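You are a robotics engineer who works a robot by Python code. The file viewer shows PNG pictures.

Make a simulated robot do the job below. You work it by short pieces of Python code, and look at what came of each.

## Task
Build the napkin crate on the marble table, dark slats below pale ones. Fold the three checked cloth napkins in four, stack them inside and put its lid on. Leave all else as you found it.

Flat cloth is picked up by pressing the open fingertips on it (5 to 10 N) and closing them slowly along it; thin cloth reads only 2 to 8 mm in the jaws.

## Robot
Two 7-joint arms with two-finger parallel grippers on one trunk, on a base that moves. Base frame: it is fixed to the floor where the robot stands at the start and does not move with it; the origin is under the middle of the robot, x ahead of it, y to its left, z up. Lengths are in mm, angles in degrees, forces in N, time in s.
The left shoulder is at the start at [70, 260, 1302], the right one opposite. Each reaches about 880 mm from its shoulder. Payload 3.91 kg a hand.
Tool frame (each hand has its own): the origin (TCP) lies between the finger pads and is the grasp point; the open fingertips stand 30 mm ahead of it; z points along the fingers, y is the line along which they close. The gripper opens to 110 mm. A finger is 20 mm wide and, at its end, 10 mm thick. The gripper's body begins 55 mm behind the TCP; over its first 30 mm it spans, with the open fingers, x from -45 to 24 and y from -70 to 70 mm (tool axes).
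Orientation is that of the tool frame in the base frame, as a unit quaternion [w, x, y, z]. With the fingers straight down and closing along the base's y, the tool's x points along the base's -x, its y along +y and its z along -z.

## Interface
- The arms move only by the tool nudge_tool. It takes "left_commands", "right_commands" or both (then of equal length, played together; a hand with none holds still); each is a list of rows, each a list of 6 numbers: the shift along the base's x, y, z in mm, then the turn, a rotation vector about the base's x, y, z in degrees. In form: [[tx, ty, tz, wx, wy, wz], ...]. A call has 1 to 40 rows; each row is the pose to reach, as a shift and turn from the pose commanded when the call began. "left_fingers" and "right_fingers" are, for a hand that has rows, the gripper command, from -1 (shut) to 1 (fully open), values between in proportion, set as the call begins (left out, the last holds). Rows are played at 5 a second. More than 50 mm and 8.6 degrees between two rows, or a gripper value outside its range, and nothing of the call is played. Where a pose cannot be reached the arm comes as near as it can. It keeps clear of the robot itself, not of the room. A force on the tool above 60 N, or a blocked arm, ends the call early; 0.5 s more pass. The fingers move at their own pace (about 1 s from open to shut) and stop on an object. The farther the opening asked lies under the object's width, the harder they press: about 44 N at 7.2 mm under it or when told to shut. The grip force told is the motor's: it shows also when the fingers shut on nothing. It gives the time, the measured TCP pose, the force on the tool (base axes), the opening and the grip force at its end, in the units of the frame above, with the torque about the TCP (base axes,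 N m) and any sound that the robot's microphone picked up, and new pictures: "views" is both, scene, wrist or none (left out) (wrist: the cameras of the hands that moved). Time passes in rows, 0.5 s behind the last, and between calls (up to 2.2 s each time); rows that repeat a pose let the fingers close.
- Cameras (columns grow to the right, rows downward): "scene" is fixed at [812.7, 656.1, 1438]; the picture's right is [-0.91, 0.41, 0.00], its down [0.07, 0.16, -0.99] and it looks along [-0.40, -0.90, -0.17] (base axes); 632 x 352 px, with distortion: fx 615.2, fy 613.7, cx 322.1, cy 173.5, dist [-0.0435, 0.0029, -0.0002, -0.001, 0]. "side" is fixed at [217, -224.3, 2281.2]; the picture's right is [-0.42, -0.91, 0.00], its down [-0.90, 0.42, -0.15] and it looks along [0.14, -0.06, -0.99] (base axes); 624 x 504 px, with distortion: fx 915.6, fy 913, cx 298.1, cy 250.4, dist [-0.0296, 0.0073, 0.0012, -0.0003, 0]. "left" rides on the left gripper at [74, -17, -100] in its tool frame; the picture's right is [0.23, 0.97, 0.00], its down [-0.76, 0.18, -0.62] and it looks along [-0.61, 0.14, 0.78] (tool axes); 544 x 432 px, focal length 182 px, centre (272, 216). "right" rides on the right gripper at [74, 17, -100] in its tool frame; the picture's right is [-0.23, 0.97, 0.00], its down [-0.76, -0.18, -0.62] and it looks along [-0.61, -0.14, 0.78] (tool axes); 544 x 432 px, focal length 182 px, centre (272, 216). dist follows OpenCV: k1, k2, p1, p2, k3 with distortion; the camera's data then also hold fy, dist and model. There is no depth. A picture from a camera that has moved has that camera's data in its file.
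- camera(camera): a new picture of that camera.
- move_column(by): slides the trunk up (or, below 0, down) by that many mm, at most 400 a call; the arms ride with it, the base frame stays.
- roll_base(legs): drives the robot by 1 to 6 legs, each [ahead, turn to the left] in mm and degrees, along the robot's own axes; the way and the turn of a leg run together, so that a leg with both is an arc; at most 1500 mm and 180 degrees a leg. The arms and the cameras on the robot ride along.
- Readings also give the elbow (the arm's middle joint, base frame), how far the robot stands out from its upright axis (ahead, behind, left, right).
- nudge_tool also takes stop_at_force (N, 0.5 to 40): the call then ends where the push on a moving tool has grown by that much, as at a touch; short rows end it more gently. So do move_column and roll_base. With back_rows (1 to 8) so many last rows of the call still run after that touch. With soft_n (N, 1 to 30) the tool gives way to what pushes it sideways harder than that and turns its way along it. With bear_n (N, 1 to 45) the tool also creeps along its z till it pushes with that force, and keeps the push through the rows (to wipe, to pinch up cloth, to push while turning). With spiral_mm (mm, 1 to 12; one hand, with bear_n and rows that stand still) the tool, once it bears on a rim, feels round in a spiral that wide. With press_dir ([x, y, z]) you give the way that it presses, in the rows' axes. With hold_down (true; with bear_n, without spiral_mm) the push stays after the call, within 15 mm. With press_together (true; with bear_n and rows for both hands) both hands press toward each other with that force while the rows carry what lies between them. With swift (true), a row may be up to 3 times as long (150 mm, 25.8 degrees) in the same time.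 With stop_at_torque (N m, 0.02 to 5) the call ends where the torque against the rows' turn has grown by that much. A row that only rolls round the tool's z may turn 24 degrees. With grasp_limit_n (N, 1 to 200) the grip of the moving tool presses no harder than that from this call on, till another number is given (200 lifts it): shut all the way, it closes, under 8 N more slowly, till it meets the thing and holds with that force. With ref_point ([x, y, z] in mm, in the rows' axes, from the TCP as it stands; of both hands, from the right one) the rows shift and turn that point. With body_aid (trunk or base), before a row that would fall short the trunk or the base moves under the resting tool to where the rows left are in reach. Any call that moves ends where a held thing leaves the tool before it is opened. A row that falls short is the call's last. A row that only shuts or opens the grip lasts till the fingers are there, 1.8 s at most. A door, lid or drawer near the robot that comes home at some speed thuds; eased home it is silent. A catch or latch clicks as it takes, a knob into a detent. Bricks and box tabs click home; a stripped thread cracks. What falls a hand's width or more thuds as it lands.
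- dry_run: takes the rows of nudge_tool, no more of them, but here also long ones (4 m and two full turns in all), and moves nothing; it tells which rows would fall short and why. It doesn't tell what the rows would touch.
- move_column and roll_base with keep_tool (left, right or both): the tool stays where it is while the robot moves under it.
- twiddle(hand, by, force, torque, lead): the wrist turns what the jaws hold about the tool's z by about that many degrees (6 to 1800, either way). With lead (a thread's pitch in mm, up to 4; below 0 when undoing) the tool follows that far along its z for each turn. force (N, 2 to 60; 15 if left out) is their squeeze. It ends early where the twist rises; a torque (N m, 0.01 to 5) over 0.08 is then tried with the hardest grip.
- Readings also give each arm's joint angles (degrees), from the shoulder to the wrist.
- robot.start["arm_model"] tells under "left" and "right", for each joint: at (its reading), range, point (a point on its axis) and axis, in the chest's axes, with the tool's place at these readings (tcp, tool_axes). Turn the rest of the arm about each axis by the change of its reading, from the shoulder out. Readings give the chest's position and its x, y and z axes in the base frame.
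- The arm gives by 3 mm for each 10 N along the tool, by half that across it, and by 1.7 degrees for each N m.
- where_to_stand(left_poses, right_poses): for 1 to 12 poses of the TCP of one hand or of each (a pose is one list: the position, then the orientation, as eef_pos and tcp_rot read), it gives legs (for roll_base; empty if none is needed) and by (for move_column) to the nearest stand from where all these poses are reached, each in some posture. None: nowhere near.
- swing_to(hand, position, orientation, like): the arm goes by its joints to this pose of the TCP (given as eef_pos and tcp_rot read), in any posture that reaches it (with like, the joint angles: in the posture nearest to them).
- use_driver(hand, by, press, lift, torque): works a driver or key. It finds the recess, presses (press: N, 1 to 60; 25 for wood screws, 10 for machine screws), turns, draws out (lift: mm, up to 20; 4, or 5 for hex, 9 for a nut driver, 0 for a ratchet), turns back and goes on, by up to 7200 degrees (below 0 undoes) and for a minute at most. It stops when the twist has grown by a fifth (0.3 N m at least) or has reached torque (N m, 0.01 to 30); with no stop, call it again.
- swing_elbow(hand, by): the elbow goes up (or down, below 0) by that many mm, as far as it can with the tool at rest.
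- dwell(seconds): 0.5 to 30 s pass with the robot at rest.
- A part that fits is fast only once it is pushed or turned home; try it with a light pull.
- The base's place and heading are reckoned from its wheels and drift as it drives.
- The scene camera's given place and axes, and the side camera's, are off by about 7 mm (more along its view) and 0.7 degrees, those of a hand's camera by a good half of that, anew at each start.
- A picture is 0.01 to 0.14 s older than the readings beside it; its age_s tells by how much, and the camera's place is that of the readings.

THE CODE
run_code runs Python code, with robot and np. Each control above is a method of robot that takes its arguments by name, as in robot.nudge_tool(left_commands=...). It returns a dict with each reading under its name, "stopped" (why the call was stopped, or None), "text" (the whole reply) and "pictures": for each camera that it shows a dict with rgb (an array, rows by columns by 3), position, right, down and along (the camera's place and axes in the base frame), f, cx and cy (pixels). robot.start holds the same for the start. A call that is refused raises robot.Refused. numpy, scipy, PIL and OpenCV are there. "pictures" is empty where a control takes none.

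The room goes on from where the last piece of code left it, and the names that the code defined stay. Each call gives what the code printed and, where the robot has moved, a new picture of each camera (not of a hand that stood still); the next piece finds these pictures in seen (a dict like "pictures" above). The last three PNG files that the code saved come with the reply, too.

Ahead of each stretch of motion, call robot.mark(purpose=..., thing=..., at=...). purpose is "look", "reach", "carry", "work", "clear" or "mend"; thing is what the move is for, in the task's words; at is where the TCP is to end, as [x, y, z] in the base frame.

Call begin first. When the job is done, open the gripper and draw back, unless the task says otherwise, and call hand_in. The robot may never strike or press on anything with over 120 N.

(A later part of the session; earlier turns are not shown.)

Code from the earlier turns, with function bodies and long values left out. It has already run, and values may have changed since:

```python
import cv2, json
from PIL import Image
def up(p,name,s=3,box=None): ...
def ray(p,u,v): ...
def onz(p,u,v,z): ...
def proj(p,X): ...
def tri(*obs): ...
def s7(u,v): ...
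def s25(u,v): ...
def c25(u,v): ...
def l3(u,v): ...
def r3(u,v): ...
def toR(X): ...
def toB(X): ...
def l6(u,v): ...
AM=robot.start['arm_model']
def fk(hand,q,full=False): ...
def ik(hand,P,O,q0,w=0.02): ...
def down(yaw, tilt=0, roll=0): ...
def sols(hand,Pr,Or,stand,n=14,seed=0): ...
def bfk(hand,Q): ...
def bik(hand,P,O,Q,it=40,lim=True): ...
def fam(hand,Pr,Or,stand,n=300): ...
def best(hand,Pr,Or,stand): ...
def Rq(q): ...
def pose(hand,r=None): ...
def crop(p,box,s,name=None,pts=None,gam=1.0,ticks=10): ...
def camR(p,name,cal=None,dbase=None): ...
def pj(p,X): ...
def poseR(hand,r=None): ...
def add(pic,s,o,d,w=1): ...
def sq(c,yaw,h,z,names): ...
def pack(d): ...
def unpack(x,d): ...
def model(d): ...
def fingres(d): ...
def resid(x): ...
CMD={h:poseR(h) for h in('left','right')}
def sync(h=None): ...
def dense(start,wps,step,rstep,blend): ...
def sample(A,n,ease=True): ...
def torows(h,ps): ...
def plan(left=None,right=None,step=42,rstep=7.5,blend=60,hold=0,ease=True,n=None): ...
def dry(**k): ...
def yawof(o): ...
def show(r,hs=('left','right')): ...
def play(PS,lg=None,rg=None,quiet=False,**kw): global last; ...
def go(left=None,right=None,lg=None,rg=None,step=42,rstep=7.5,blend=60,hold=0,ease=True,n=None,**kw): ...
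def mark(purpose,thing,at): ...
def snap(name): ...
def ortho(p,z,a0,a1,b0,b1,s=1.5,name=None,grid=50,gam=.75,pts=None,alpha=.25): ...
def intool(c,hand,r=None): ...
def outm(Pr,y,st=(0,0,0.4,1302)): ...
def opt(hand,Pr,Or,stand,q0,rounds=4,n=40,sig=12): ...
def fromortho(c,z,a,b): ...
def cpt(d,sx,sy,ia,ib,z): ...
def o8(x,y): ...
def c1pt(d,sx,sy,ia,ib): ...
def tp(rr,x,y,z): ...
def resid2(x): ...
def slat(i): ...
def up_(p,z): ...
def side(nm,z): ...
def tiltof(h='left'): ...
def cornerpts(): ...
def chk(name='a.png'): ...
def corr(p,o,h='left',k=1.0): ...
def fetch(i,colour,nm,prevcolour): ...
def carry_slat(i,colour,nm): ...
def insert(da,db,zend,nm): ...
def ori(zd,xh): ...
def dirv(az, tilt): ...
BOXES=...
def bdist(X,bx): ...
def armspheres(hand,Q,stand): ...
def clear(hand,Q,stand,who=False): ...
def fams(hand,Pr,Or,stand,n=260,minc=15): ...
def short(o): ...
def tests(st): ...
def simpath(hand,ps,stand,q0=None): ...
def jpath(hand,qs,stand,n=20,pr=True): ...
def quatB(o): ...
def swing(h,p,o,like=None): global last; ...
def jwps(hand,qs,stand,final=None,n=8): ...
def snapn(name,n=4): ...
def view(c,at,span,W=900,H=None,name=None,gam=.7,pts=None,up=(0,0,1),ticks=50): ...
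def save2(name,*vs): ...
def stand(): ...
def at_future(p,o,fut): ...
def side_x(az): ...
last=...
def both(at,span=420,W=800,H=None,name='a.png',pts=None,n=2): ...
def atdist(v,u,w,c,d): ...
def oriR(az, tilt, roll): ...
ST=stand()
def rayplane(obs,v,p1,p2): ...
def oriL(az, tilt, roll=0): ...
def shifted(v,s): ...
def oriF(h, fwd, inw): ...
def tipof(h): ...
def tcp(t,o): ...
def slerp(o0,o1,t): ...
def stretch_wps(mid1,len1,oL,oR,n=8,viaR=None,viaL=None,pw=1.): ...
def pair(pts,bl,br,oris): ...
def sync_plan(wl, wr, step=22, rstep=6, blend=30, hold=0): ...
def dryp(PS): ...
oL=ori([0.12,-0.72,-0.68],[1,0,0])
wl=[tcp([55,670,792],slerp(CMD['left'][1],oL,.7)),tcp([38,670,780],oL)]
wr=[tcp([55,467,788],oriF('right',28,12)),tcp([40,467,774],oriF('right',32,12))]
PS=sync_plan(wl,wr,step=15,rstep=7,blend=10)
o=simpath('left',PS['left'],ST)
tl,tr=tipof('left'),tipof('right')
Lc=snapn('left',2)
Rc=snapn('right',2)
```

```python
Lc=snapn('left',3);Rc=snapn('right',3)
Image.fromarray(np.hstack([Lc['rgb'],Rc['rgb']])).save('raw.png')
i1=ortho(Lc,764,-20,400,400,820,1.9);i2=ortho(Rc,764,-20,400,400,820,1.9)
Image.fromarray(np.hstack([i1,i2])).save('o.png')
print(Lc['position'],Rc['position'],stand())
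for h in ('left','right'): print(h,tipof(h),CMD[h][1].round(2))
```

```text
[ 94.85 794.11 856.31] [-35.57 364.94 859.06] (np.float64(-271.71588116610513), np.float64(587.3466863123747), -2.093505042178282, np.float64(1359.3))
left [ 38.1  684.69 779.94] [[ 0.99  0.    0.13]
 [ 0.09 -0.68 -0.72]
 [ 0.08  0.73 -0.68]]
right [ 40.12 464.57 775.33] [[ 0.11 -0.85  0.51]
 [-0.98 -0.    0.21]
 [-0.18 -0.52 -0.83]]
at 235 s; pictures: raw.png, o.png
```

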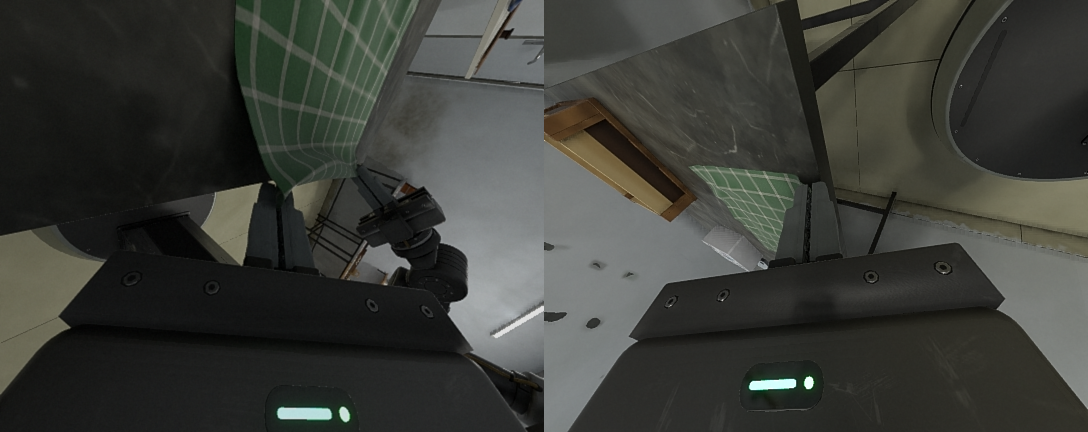

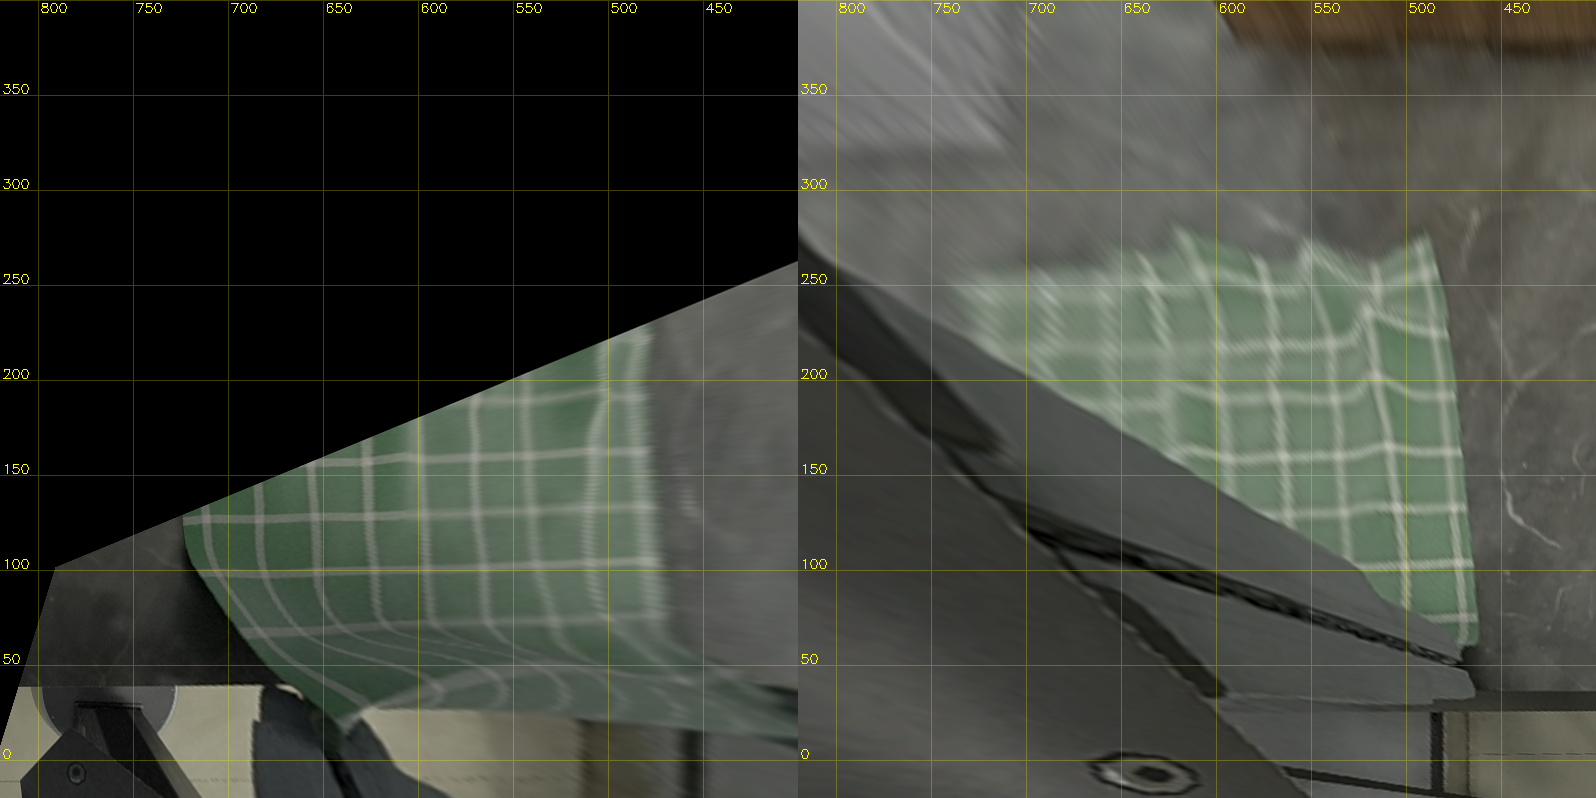

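```python
Lc=snapn('left',6)
im=Lc['rgb'][120:260,220:380]
im=cv2.resize(((im/255.)**.6*255).astype(np.uint8),None,fx=7,fy=7,interpolation=cv2.INTER_CUBIC)
Image.fromarray(im).save('z.png')
print(AM['left']['range'],AM['right']['range'])
print(BOXES)
```

```text
[[-66.0, 170.0], [-23.0, 147.0], [-147.0, 147.0], [2.0, 144.0], [-84.0, 84.0], [-115.0, 115.0], [-172.0, 172.0]] [[-66.0, 170.0], [-23.0, 147.0], [-147.0, 147.0], [2.0, 144.0], [-84.0, 84.0], [-115.0, 115.0], [-172.0, 172.0]]
{'upper': ([428, -245, 1112], [652, 314, 1150]), 'lower': ([389, -514, 800], [652, 326, 824]), 'wall': ([650, -2000, 0], [800, 2000, 3000]), 'lwall': ([-2000, 1283, 0], [800, 1400, 3000]), 'table': ([35, 365, 730], [645, 1280, 762.4]), 'crate': ([371, 390, 762], [570, 589, 833]), 'box': ([322, 714, 762], [440, 834, 840])}
at 235 s; pictures: z.png
```

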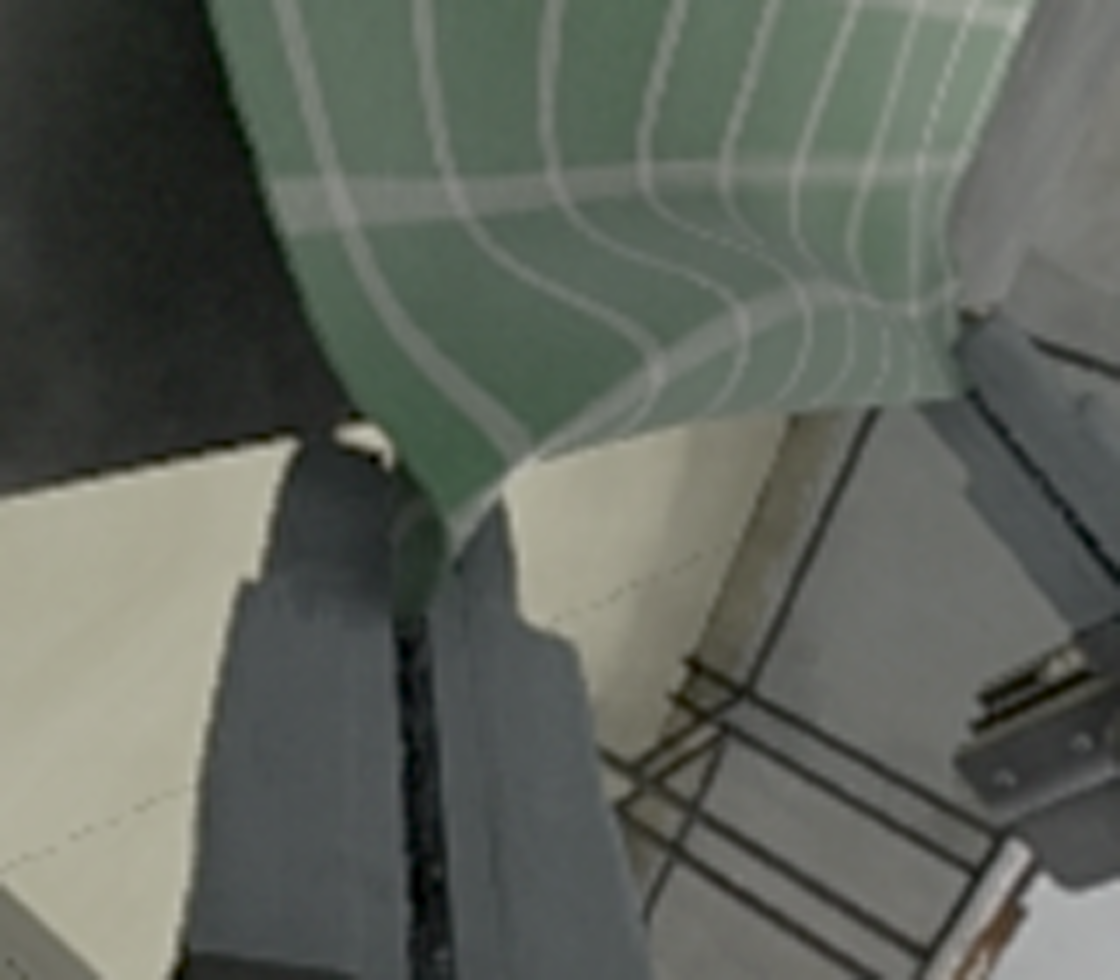

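```python
def oL(roll,inw=46,fw=7):
    z=np.array([np.sin(np.radians(fw)),-np.sin(np.radians(inw)),-np.cos(np.radians(inw))]);z/=np.linalg.norm(z)
    o=ori(z,[1,0,0]);dn=np.cross(z,o[:,0]);dn=dn if dn[2]<0 else -dn
    return ori(z,np.cos(np.radians(roll))*o[:,0]+np.sin(np.radians(roll))*dn)
wl=[];wr=[]
for t in (20,45,70,90,110,135,152):
    u=t/180;c_,s_=np.cos(np.radians(t)),np.sin(np.radians(t))
    rr=97;pr=np.array([137-rr*c_,464.6+22.4*(1-c_)/2,772+80*s_])
    al=141-103*c_
    dist=218-6*s_
    zl=777+84*s_
    pl=np.array([al,pr[1]+np.sqrt(dist**2-(al-pr[0])**2-(zl-pr[2])**2),zl])
    wl.append(tcp(pl,oL(t*1.1,46+12*s_,7-5*u)));wr.append(tcp(pr,oriF('right',32-60*u,12)))
    print(pl.round(),pr.round())
PS=sync_plan(wl,wr,step=20,rstep=7.5,blend=25)
dryp(PS)
ST=stand()
for h in ('left','right'):
    q=np.array(last[h+'_joint angles'],float)
    for p_,o_ in PS[h][2::3]+[PS[h][-1]]:
        m,q,e=opt(h,p_,o_,ST,q,sig=4)
        print(h,p_.round(),int(m),q.round(),e.round(),clear(h,q,ST,True))
```

```text
[ 44. 681. 806.] [ 46. 465. 799.]
[ 68. 681. 836.] [ 68. 468. 829.]
[106. 684. 856.] [104. 472. 847.]
[141. 688. 861.] [137. 476. 852.]
[176. 692. 856.] [170. 480. 847.]
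[214. 697. 836.] [206. 484. 829.]
[232. 701. 816.] [223. 486. 810.]
25 rows: every row is in reach
left [ 40. 704. 820.] 38 [ 16.  46. -69. 106. -24. -10. -53.] [ -95. 1093. 1088.] {'table': 55}
left [ 56. 705. 842.] 38 [  9.  43. -52. 106. -36.  -7. -33.] [-118. 1084. 1074.] {}
left [ 79. 707. 861.] 39 [  8.  41. -44. 104. -44.  -4. -12.] [-118. 1075. 1066.] {}
left [110. 710. 873.] 42 [ 16.  43. -50. 101. -41.   1.  13.] [ -83. 1082. 1083.] {}
left [144. 714. 876.] 47 [ 26.  44. -60.  96. -37.   7.  38.] [ -42. 1083. 1104.] {}
left [178. 717. 870.] 51 [ 36.  43. -71.  90. -33.  12.  62.] [  -4. 1076. 1124.] {}
left [208. 721. 856.] 55 [ 44.  41. -82.  82. -29.  16.  86.] [  30. 1061. 1140.] {}
left [228. 724. 838.] 57 [ 48.  38. -89.  76. -26.  19. 107.] [  53. 1042. 1148.] {'box': 48}
left [230. 724. 835.] 57 [ 49.  37. -90.  75. -27.  19. 109.] [  56. 1039. 1147.] {'box': 46}
right [ 32. 459. 821.] 26 [-18.  16. -37. 117.  11. -64. -65.] [-304.  241. 1001.] {}
right [ 49. 461. 844.] 24 [-17.   6. -18. 119. -29. -77. -46.] [-292.  300.  989.] {'self': 52}
right [ 75. 463. 864.] 12 [-15. -10.  -8. 118. -14. -91. -76.] [-274.  398.  992.] {'self': -6}
right [106. 466. 877.] 14 [  -6.   -9.  -13.  114.    4. -101.  -85.] [-217.  391.  986.] {'self': 0}
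right [142. 470. 881.] 7 [   2.  -12.   -9.  106.    0. -107.  -83.] [-162.  409.  992.] {'self': -11}
right [177. 474. 874.] 4 [  11.  -14.   -5.   94.    0. -110.  -83.] [-110.  415. 1005.] {'self': -21}
right [208. 477. 859.] 4 [  18.  -15.   -2.   80.    0. -110.  -83.] [ -63.  417. 1022.] {'self': -12}
right [229. 479. 840.] 7 [  26.  -15.    1.   65.    0. -108.  -83.] [ -22.  414. 1043.] {'self': 10}
right [232. 479. 837.] 7 [  27.  -15.    1.   63.    0. -107.  -83.] [ -17.  414. 1046.] {'self': 14}
at 235 s; pictures: scene, side
```

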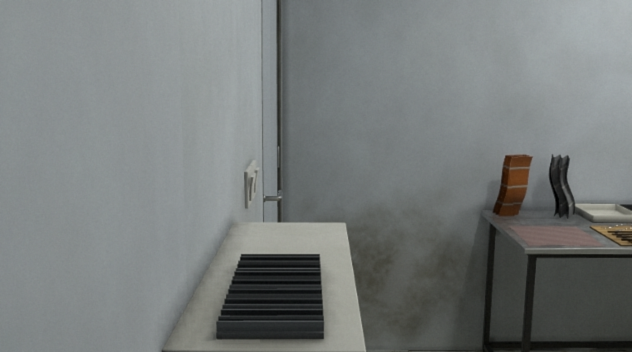

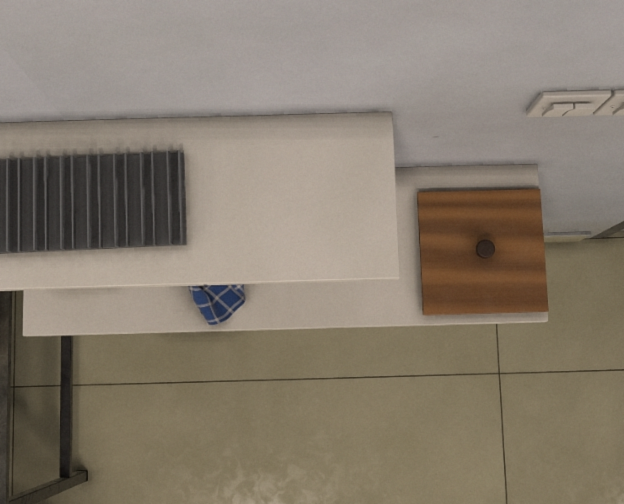

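```python
for f_ in (0,-10,-20):
    for iw in (12,25):
        o_=oriF('right',f_,iw);print(f_,iw,fams('right',*tcp([232,487,777],o_),ST))
```

```text
0 12 {'DN': (17, array([ 24,  -6,  -2,  63, -67, -82, -22]), array([ -26,  359, 1030]), 27), 'IN': (35, array([  66,   12, -111,   69,  -47,   -6,   54]), array([ 125,  262, 1196]), 85)}
0 25 {'OUT': (1, array([ 76, -21, 145,  67,  50,  -6, 121]), array([ 134,  434, 1246]), 82), 'DN': (18, array([ 41,  17, -56,  62, -65, -23,  17]), array([  41,  232, 1092]), 82), 'IN': (42, array([  60,   20, -103,   69,  -41,    0,   43]), array([ 100,  215, 1173]), 82)}
-10 12 {'DN': (15, array([ 33,  -7,   4,  46, -69, -86, -21]), array([  19,  363, 1060]), 51), 'IN': (28, array([  68,    6, -118,   55,  -50,   13,   54]), array([ 135,  303, 1205]), 65)}
-10 25 {'OUT': (5, array([ 71, -18, 141,  51,  59,   6, 134]), array([ 132,  408, 1220]), 64), 'DN': (14, array([ 31,  -9,  21,  45, -69, -85, -33]), array([   9,  363, 1053]), 45), 'IN': (35, array([  62,   14, -105,   56,  -48,   14,   43]), array([ 114,  253, 1177]), 64)}
-20 12 {'OUT': (0, array([ 64, -11, 146,  19,  62,  39, 155]), array([ 114,  372, 1170]), 46), 'DN': (16, array([ 44,  -6,   0,  21, -61, -80, -26]), array([  75,  355, 1112]), 46), 'IN': (17, array([  66,   -6, -129,   30,  -55,   38,   48]), array([ 124,  376, 1189]), 46)}
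-20 25 {'DN': (17, array([ 41,  -5,  17,  24, -61, -82, -35]), array([  58,  340, 1092]), 45), 'IN': (26, array([  65,    4, -120,   38,  -48,   38,   47]), array([ 125,  315, 1183]), 45)}
at 235 s; pictures: none, as the robot has not moved
```

```python
wl=[];wr=[]
for t in (20,45,70,90,110,135,155):
    u=t/180;c_,s_=np.cos(np.radians(t)),np.sin(np.radians(t))
    pr=np.array([137-97*c_,464.6+22.4*(1-c_)/2,772+80*s_])
    al=141-103*c_;dist=218-6*s_;zl=777+84*s_
    pl=np.array([al,pr[1]+np.sqrt(dist**2-(al-pr[0])**2-(zl-pr[2])**2),zl])
    wl.append(tcp(pl,oL(t*1.1,46+12*s_,7-5*u)));wr.append(tcp(pr,oriF('right',32-46*u,12+10*min(1,u*2))))
PS=sync_plan(wl,wr,step=20,rstep=7.5,blend=25)
if dryp(PS):
    mark('work','green napkin',wr[-1][0])
    play(PS)
    Lc=snapn('left',3);Rc=snapn('right',3)
    i1=ortho(Lc,764,50,400,420,820,2);i2=ortho(Rc,764,50,400,420,820,2)
    Image.fromarray(np.hstack([i1,i2])).save('o.png')
```

```text
25 rows: every row is in reach
  > left joints allow a turn about the tool's z of: [310.0, -100.0]
  > right joints allow a turn about the tool's z of: [150.0, -250.0]
left t=242.3 p=[232.3 724.8 831.6] yaw=-15.4 zax=[ 0.05 -0.78 -0.63] F=[-0.4  0.4 -0.5] M=[-0.11 -0.08  0.  ] gap=1.8 gf=43.6
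    q=[ 35  32 -57  70 -51  10  95] el=[  20. 1018. 1097.] err=[-0.7  0.4  0.3]
right t=242.3 p=[228.5 474.  833. ] yaw=89.7 zax=[-0.12  0.37 -0.92] F=[-0.1  0.7 -0.2] M=[-0.05 -0.03 -0.02] gap=1.8 gf=24.7
    q=[ 53  17 -76  63 -67 -10  34] el=[  86.  230. 1144.] err=[-0.1 -0.7 -0.4]
at 242 s; pictures: scene, right, left, side, o.png
```

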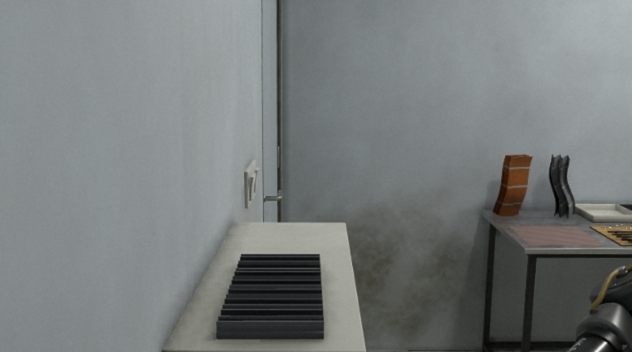

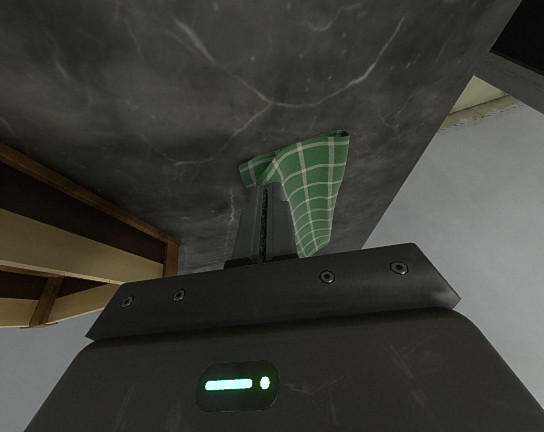

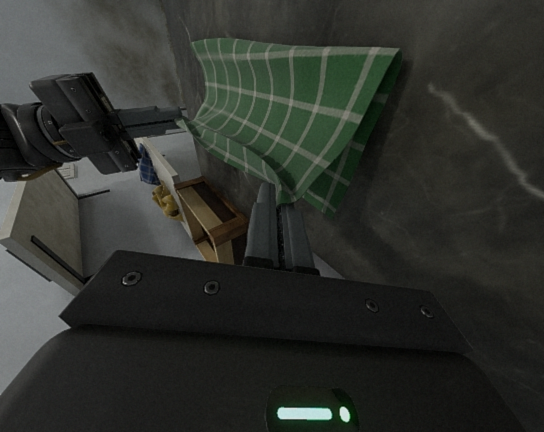

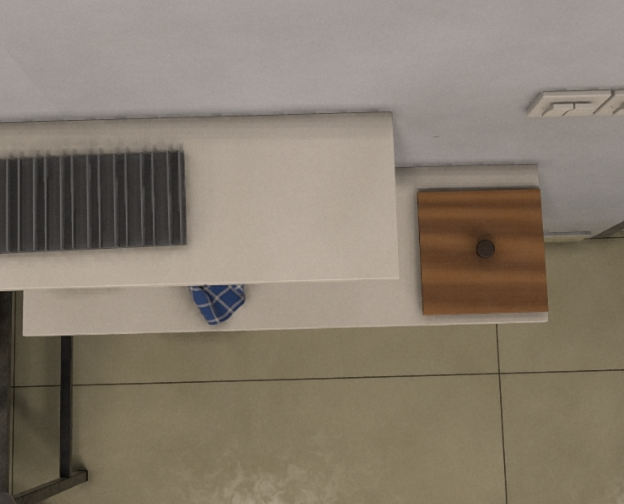

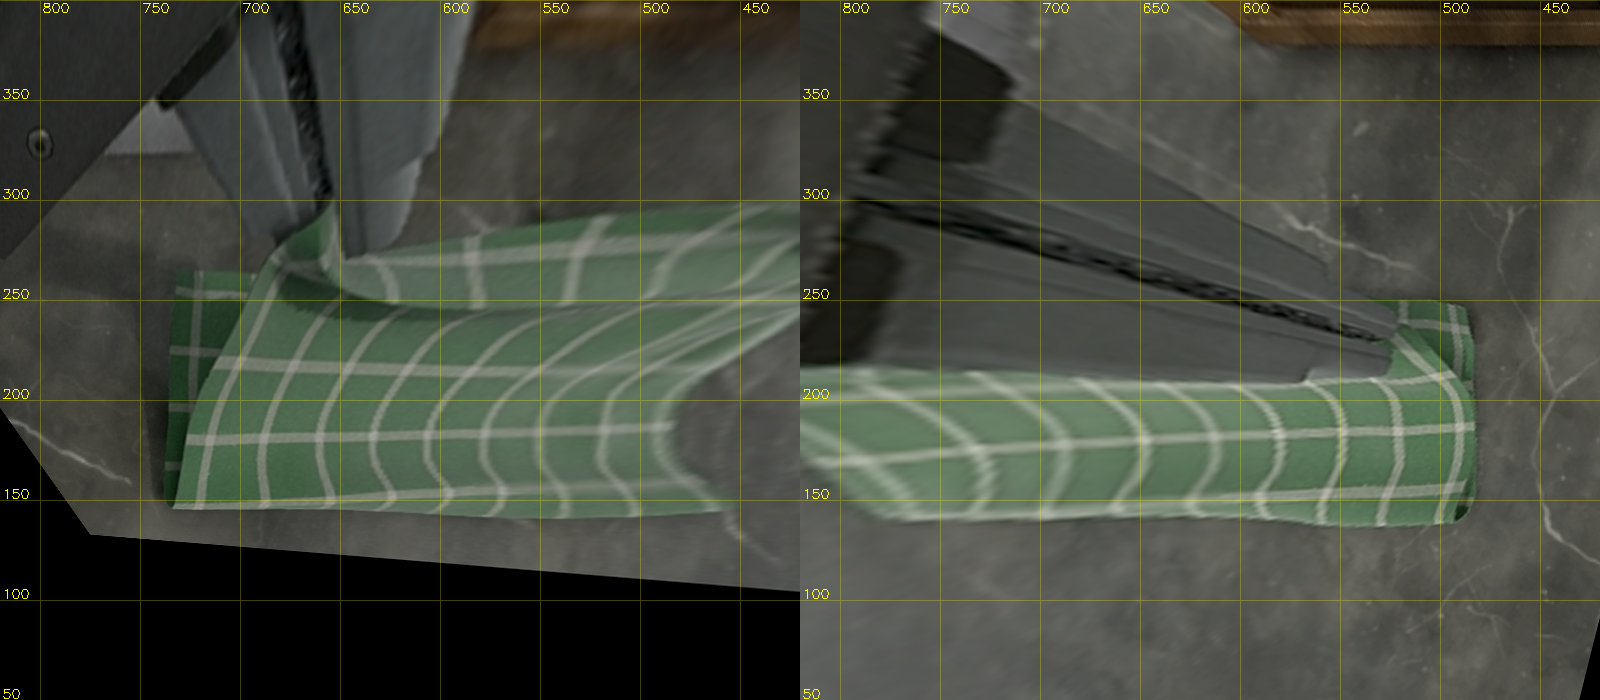

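```python
Lc=snapn('left',6);Rc=snapn('right',6)
print(Lc['position'],Rc['position'],tipof('left'),tipof('right'))
v1=view(Rc,[200,500,780],170,900,700,gam=.6);v2=view(Lc,[200,500,780],170,900,700,gam=.6)
save2('a.png',v1,v2)
v3=view(Lc,[205,710,780],180,900,700,gam=.6);v4=view(Rc,[205,700,780],180,900,700,gam=.6)
save2('b.png',v3,v4)
```

```text
[151.69 790.32 893.79] [216.14 368.36 898.82] [234.35 701.1  812.5 ] [224.91 485.95 805.81]
at 242 s; pictures: a.png, b.png
```

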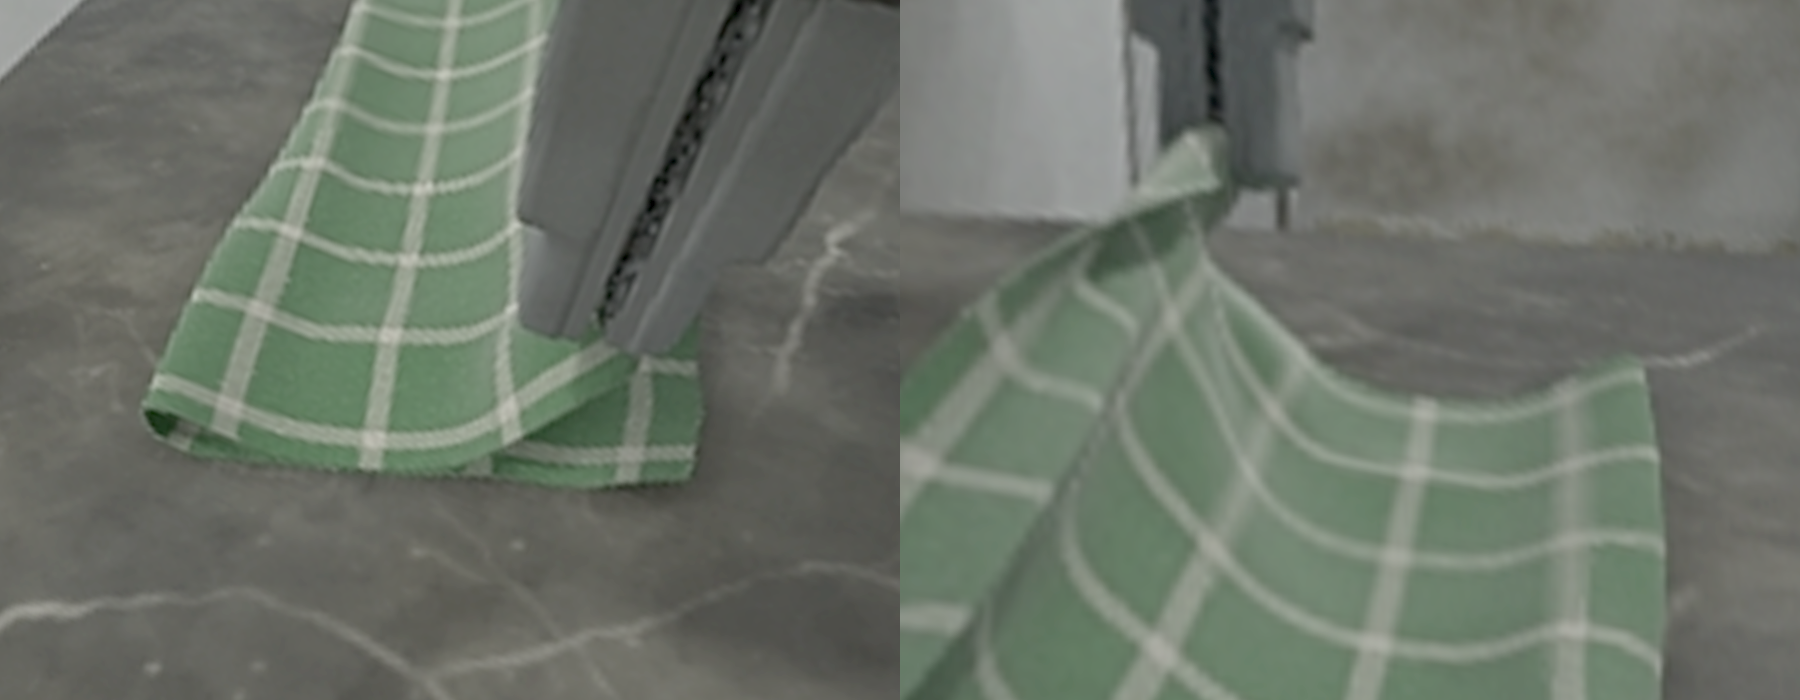

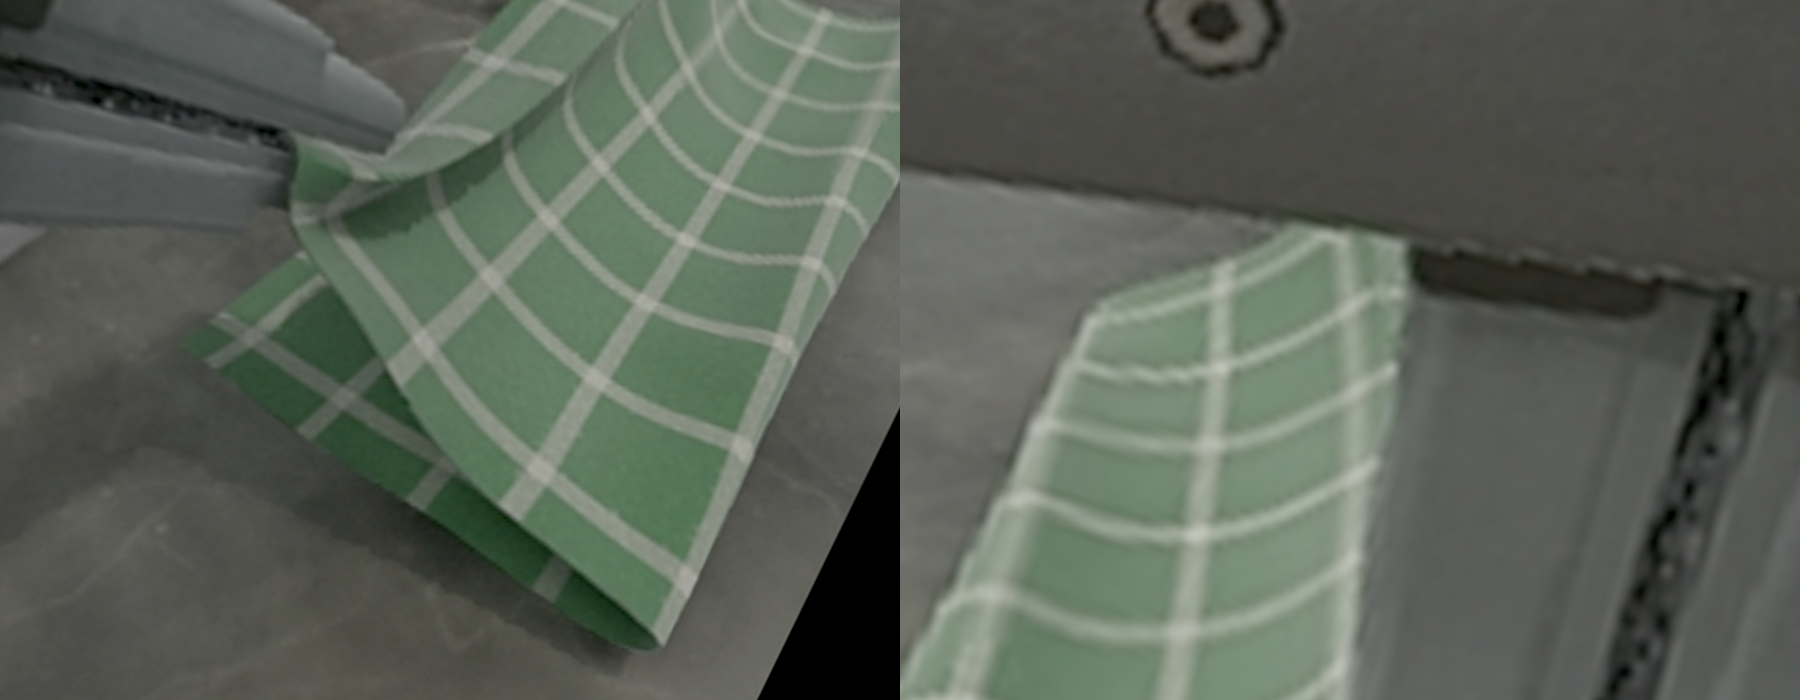

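```python
PR=[(185,485,838),(146,484,856),(113,484,846)];PL=[(197,699,846),(162,698,866),(133,697,862)]
wl=[tcp(p_,oL(r_,54,3)) for p_,r_ in zip(PL,(150,125,105))]
wr=[tcp(p_,oriF('right',f_,22)) for p_,f_ in zip(PR,(-4,0,4))]
PS=sync_plan(wl,wr,step=18,rstep=7.5,blend=20)
if dryp(PS):
    mark('mend','green napkin',wr[-1][0])
    play(PS)
    Lc=snapn('left',3);Rc=snapn('right',3)
    i1=ortho(Lc,764,50,400,420,820,2);i2=ortho(Rc,764,50,400,420,820,2)
    Image.fromarray(np.hstack([i1,i2])).save('o.png')
    v1=view(Rc,[170,490,790],220,900,700,gam=.6);v3=view(Lc,[180,720,790],220,900,700,gam=.6);save2('a.png',v3,v1)
```

```text
11 rows: every row is in reach
  > left joints allow a turn about the tool's z of: [230.0, -140.0]
  > right joints allow a turn about the tool's z of: [120.0, -240.0]
left t=245.0 p=[130.8 721.2 879. ] yaw=-79.1 zax=[ 0.04 -0.81 -0.58] F=[ 0.2 -2.2 -0.6] M=[-0.16  0.05  0.  ] gap=1.8 gf=44.3
    q=[ 29  46 -65 100 -37   4  43] el=[ -36. 1094. 1120.] err=[-0.6 -0.1 -0.6]
right t=245.0 p=[111.  472.8 872.9] yaw=89.8 zax=[ 0.07  0.37 -0.93] F=[-0.2  2.5 -0.1] M=[ 0.05 -0.04 -0.03] gap=1.8 gf=24.7
    q=[ 43  31 -74 108 -66 -33  52] el=[  20.  147. 1116.] err=[-0.1  0.1 -0.8]
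at 245 s; pictures: scene, right, left, side, o.png, a.png
```

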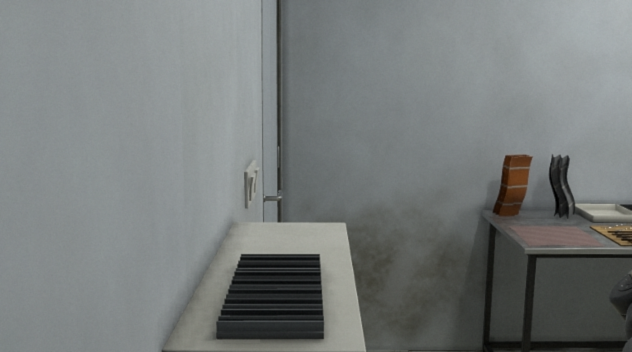

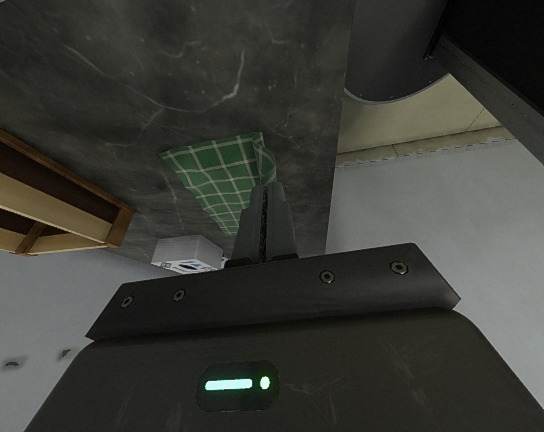

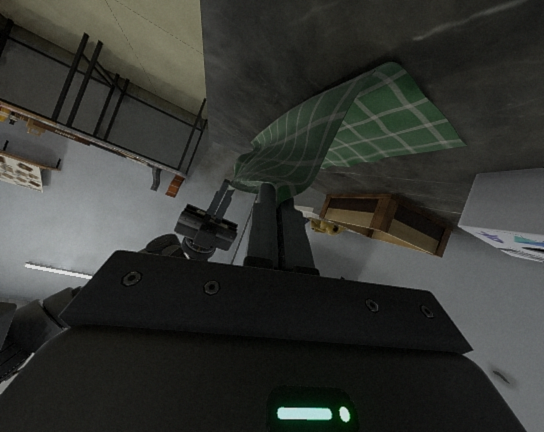

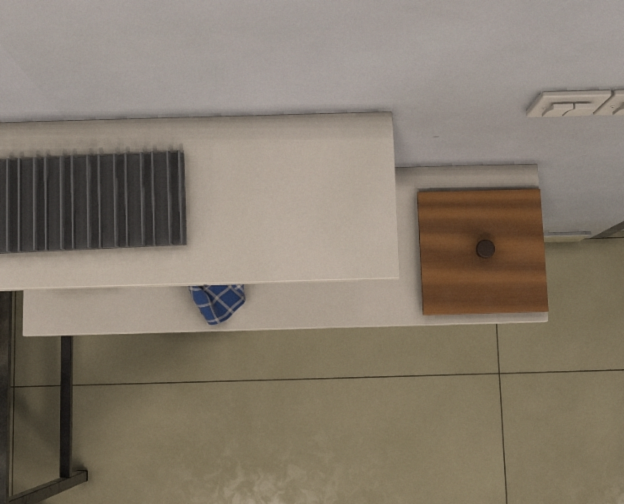

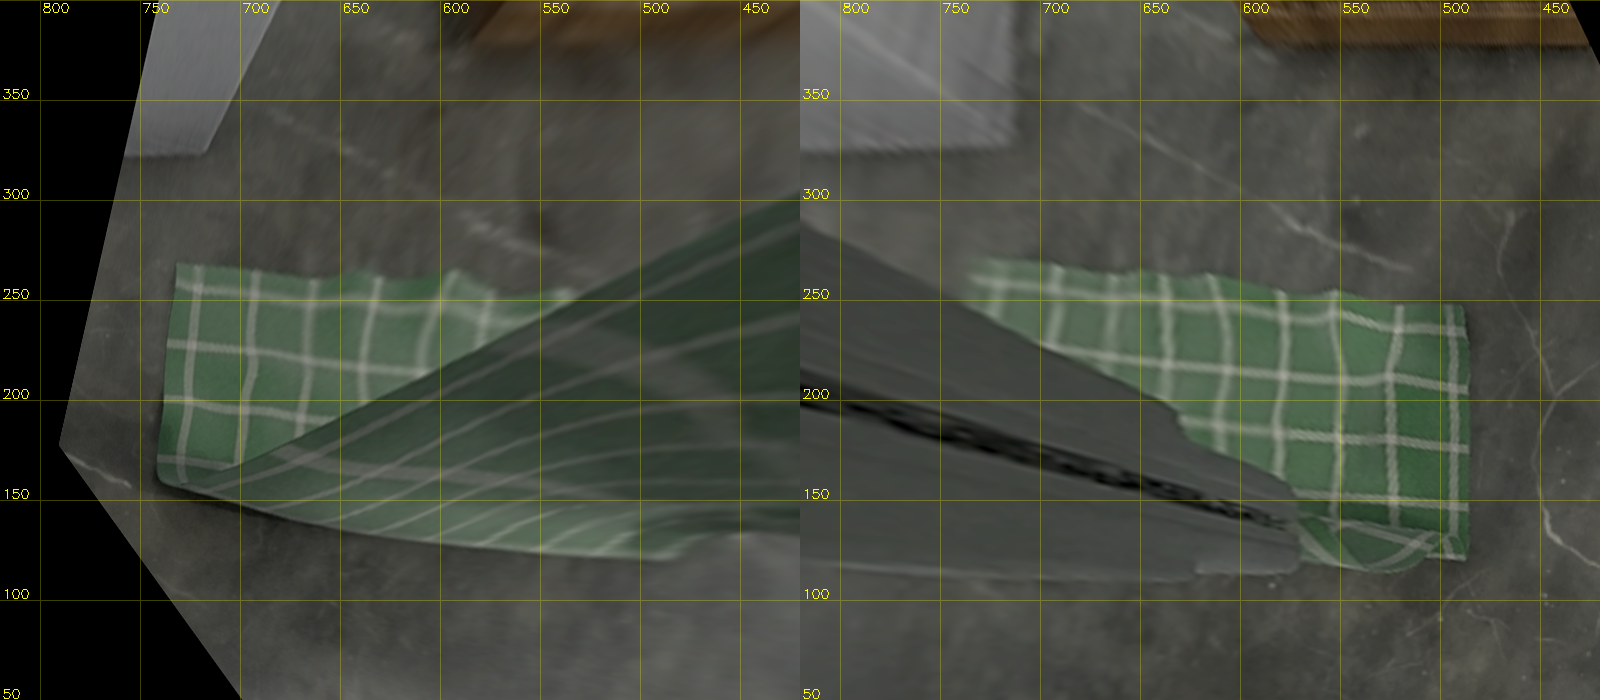

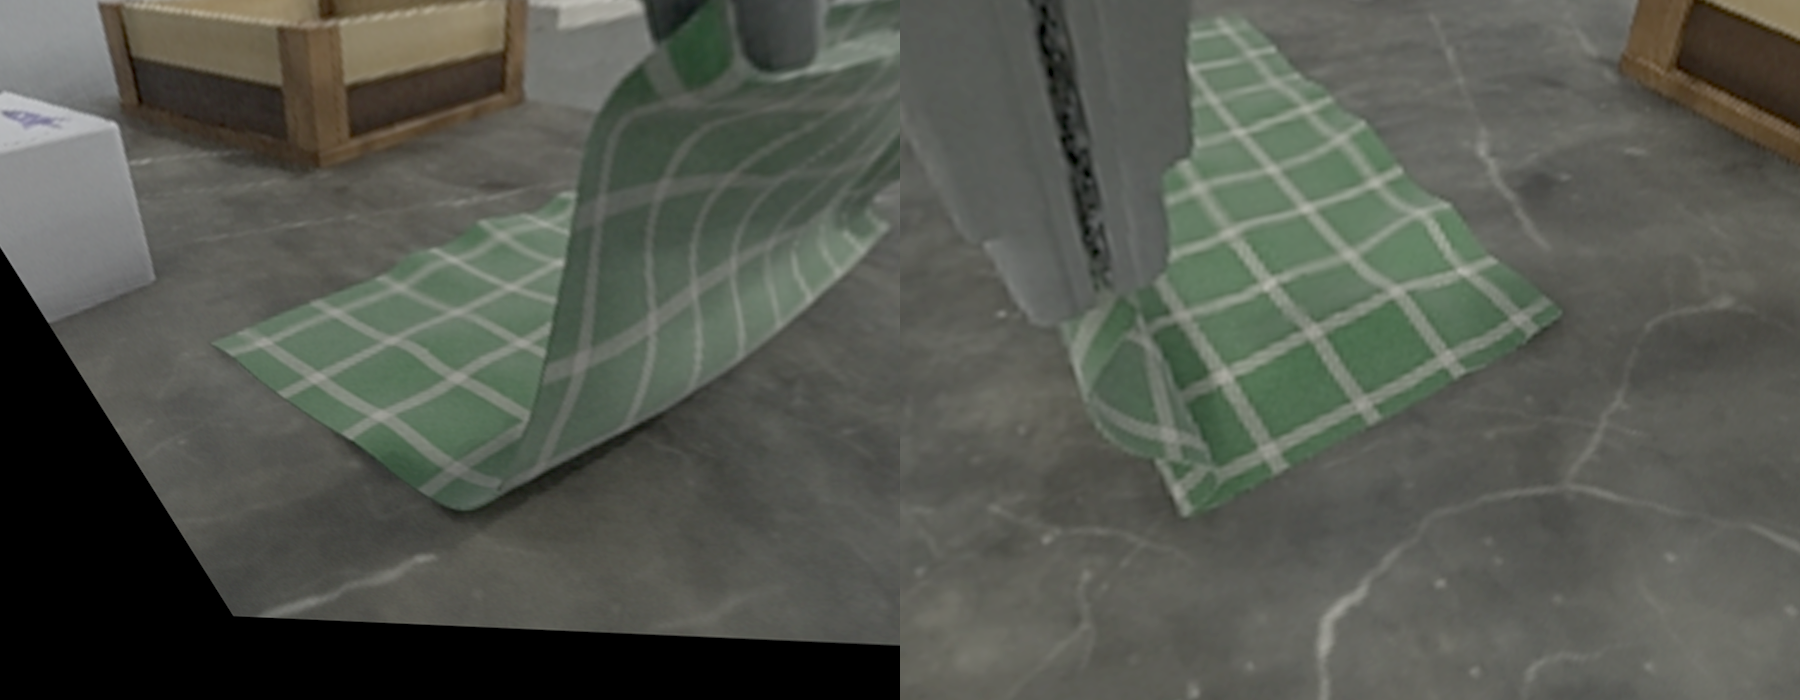

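```python
PR=[(120,484,842),(152,485,815),(186,486,792),(210,486,779)];PL=[(132,698,843),(170,699,818),(213,700,796),(249,700,781)]
wl=[tcp(p_,oL(r_,i_,f_)) for p_,r_,i_,f_ in zip(PL,(110,132,154,172),(54,53,51,49),(3,2,1,0))]
wr=[tcp(p_,oriF('right',f_,22)) for p_,f_ in zip(PR,(2,-4,-10,-16))]
PS=sync_plan(wl,wr,step=16,rstep=7.5,blend=20)
if dryp(PS):
    mark('work','green napkin',wr[-1][0])
    play(PS)
    Lc=snapn('left',3);Rc=snapn('right',3)
    i1=ortho(Lc,765,50,400,420,820,2);i2=ortho(Rc,765,50,400,420,820,2)
    Image.fromarray(np.hstack([i1,i2])).save('o.png')
    v1=view(Rc,[190,490,770],190,900,700,gam=.6);v3=view(Lc,[205,720,770],190,900,700,gam=.6);save2('a.png',v3,v1)
```

```text
12 rows: every row is in reach
  > left joints allow a turn about the tool's z of: [320.0, -120.0]
  > right joints allow a turn about the tool's z of: [170.0, -250.0]
left t=247.9 p=[248.9 722.9 800.7] yaw=-12.5 zax=[-0.   -0.75 -0.66] F=[ 0.1  0.4 -0.3] M=[-0.13 -0.03 -0.06] gap=1.8 gf=43.8
    q=[ 40  26 -60  53 -55  14  88] el=[  50.  975. 1098.] err=[-0.1  0.3  0. ]
right t=247.9 p=[218.  474.5 805.7] yaw=90.1 zax=[-0.25  0.37 -0.89] F=[ 0.5  0.6 -0.2] M=[-0.02  0.04  0.01] gap=1.8 gf=25.1
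    q=[ 54  10 -78  45 -71  -1  27] el=[  97.  277. 1143.] err=[ 0.3 -0.3 -0. ]
at 248 s; pictures: scene, right, left, side, o.png, a.png
```

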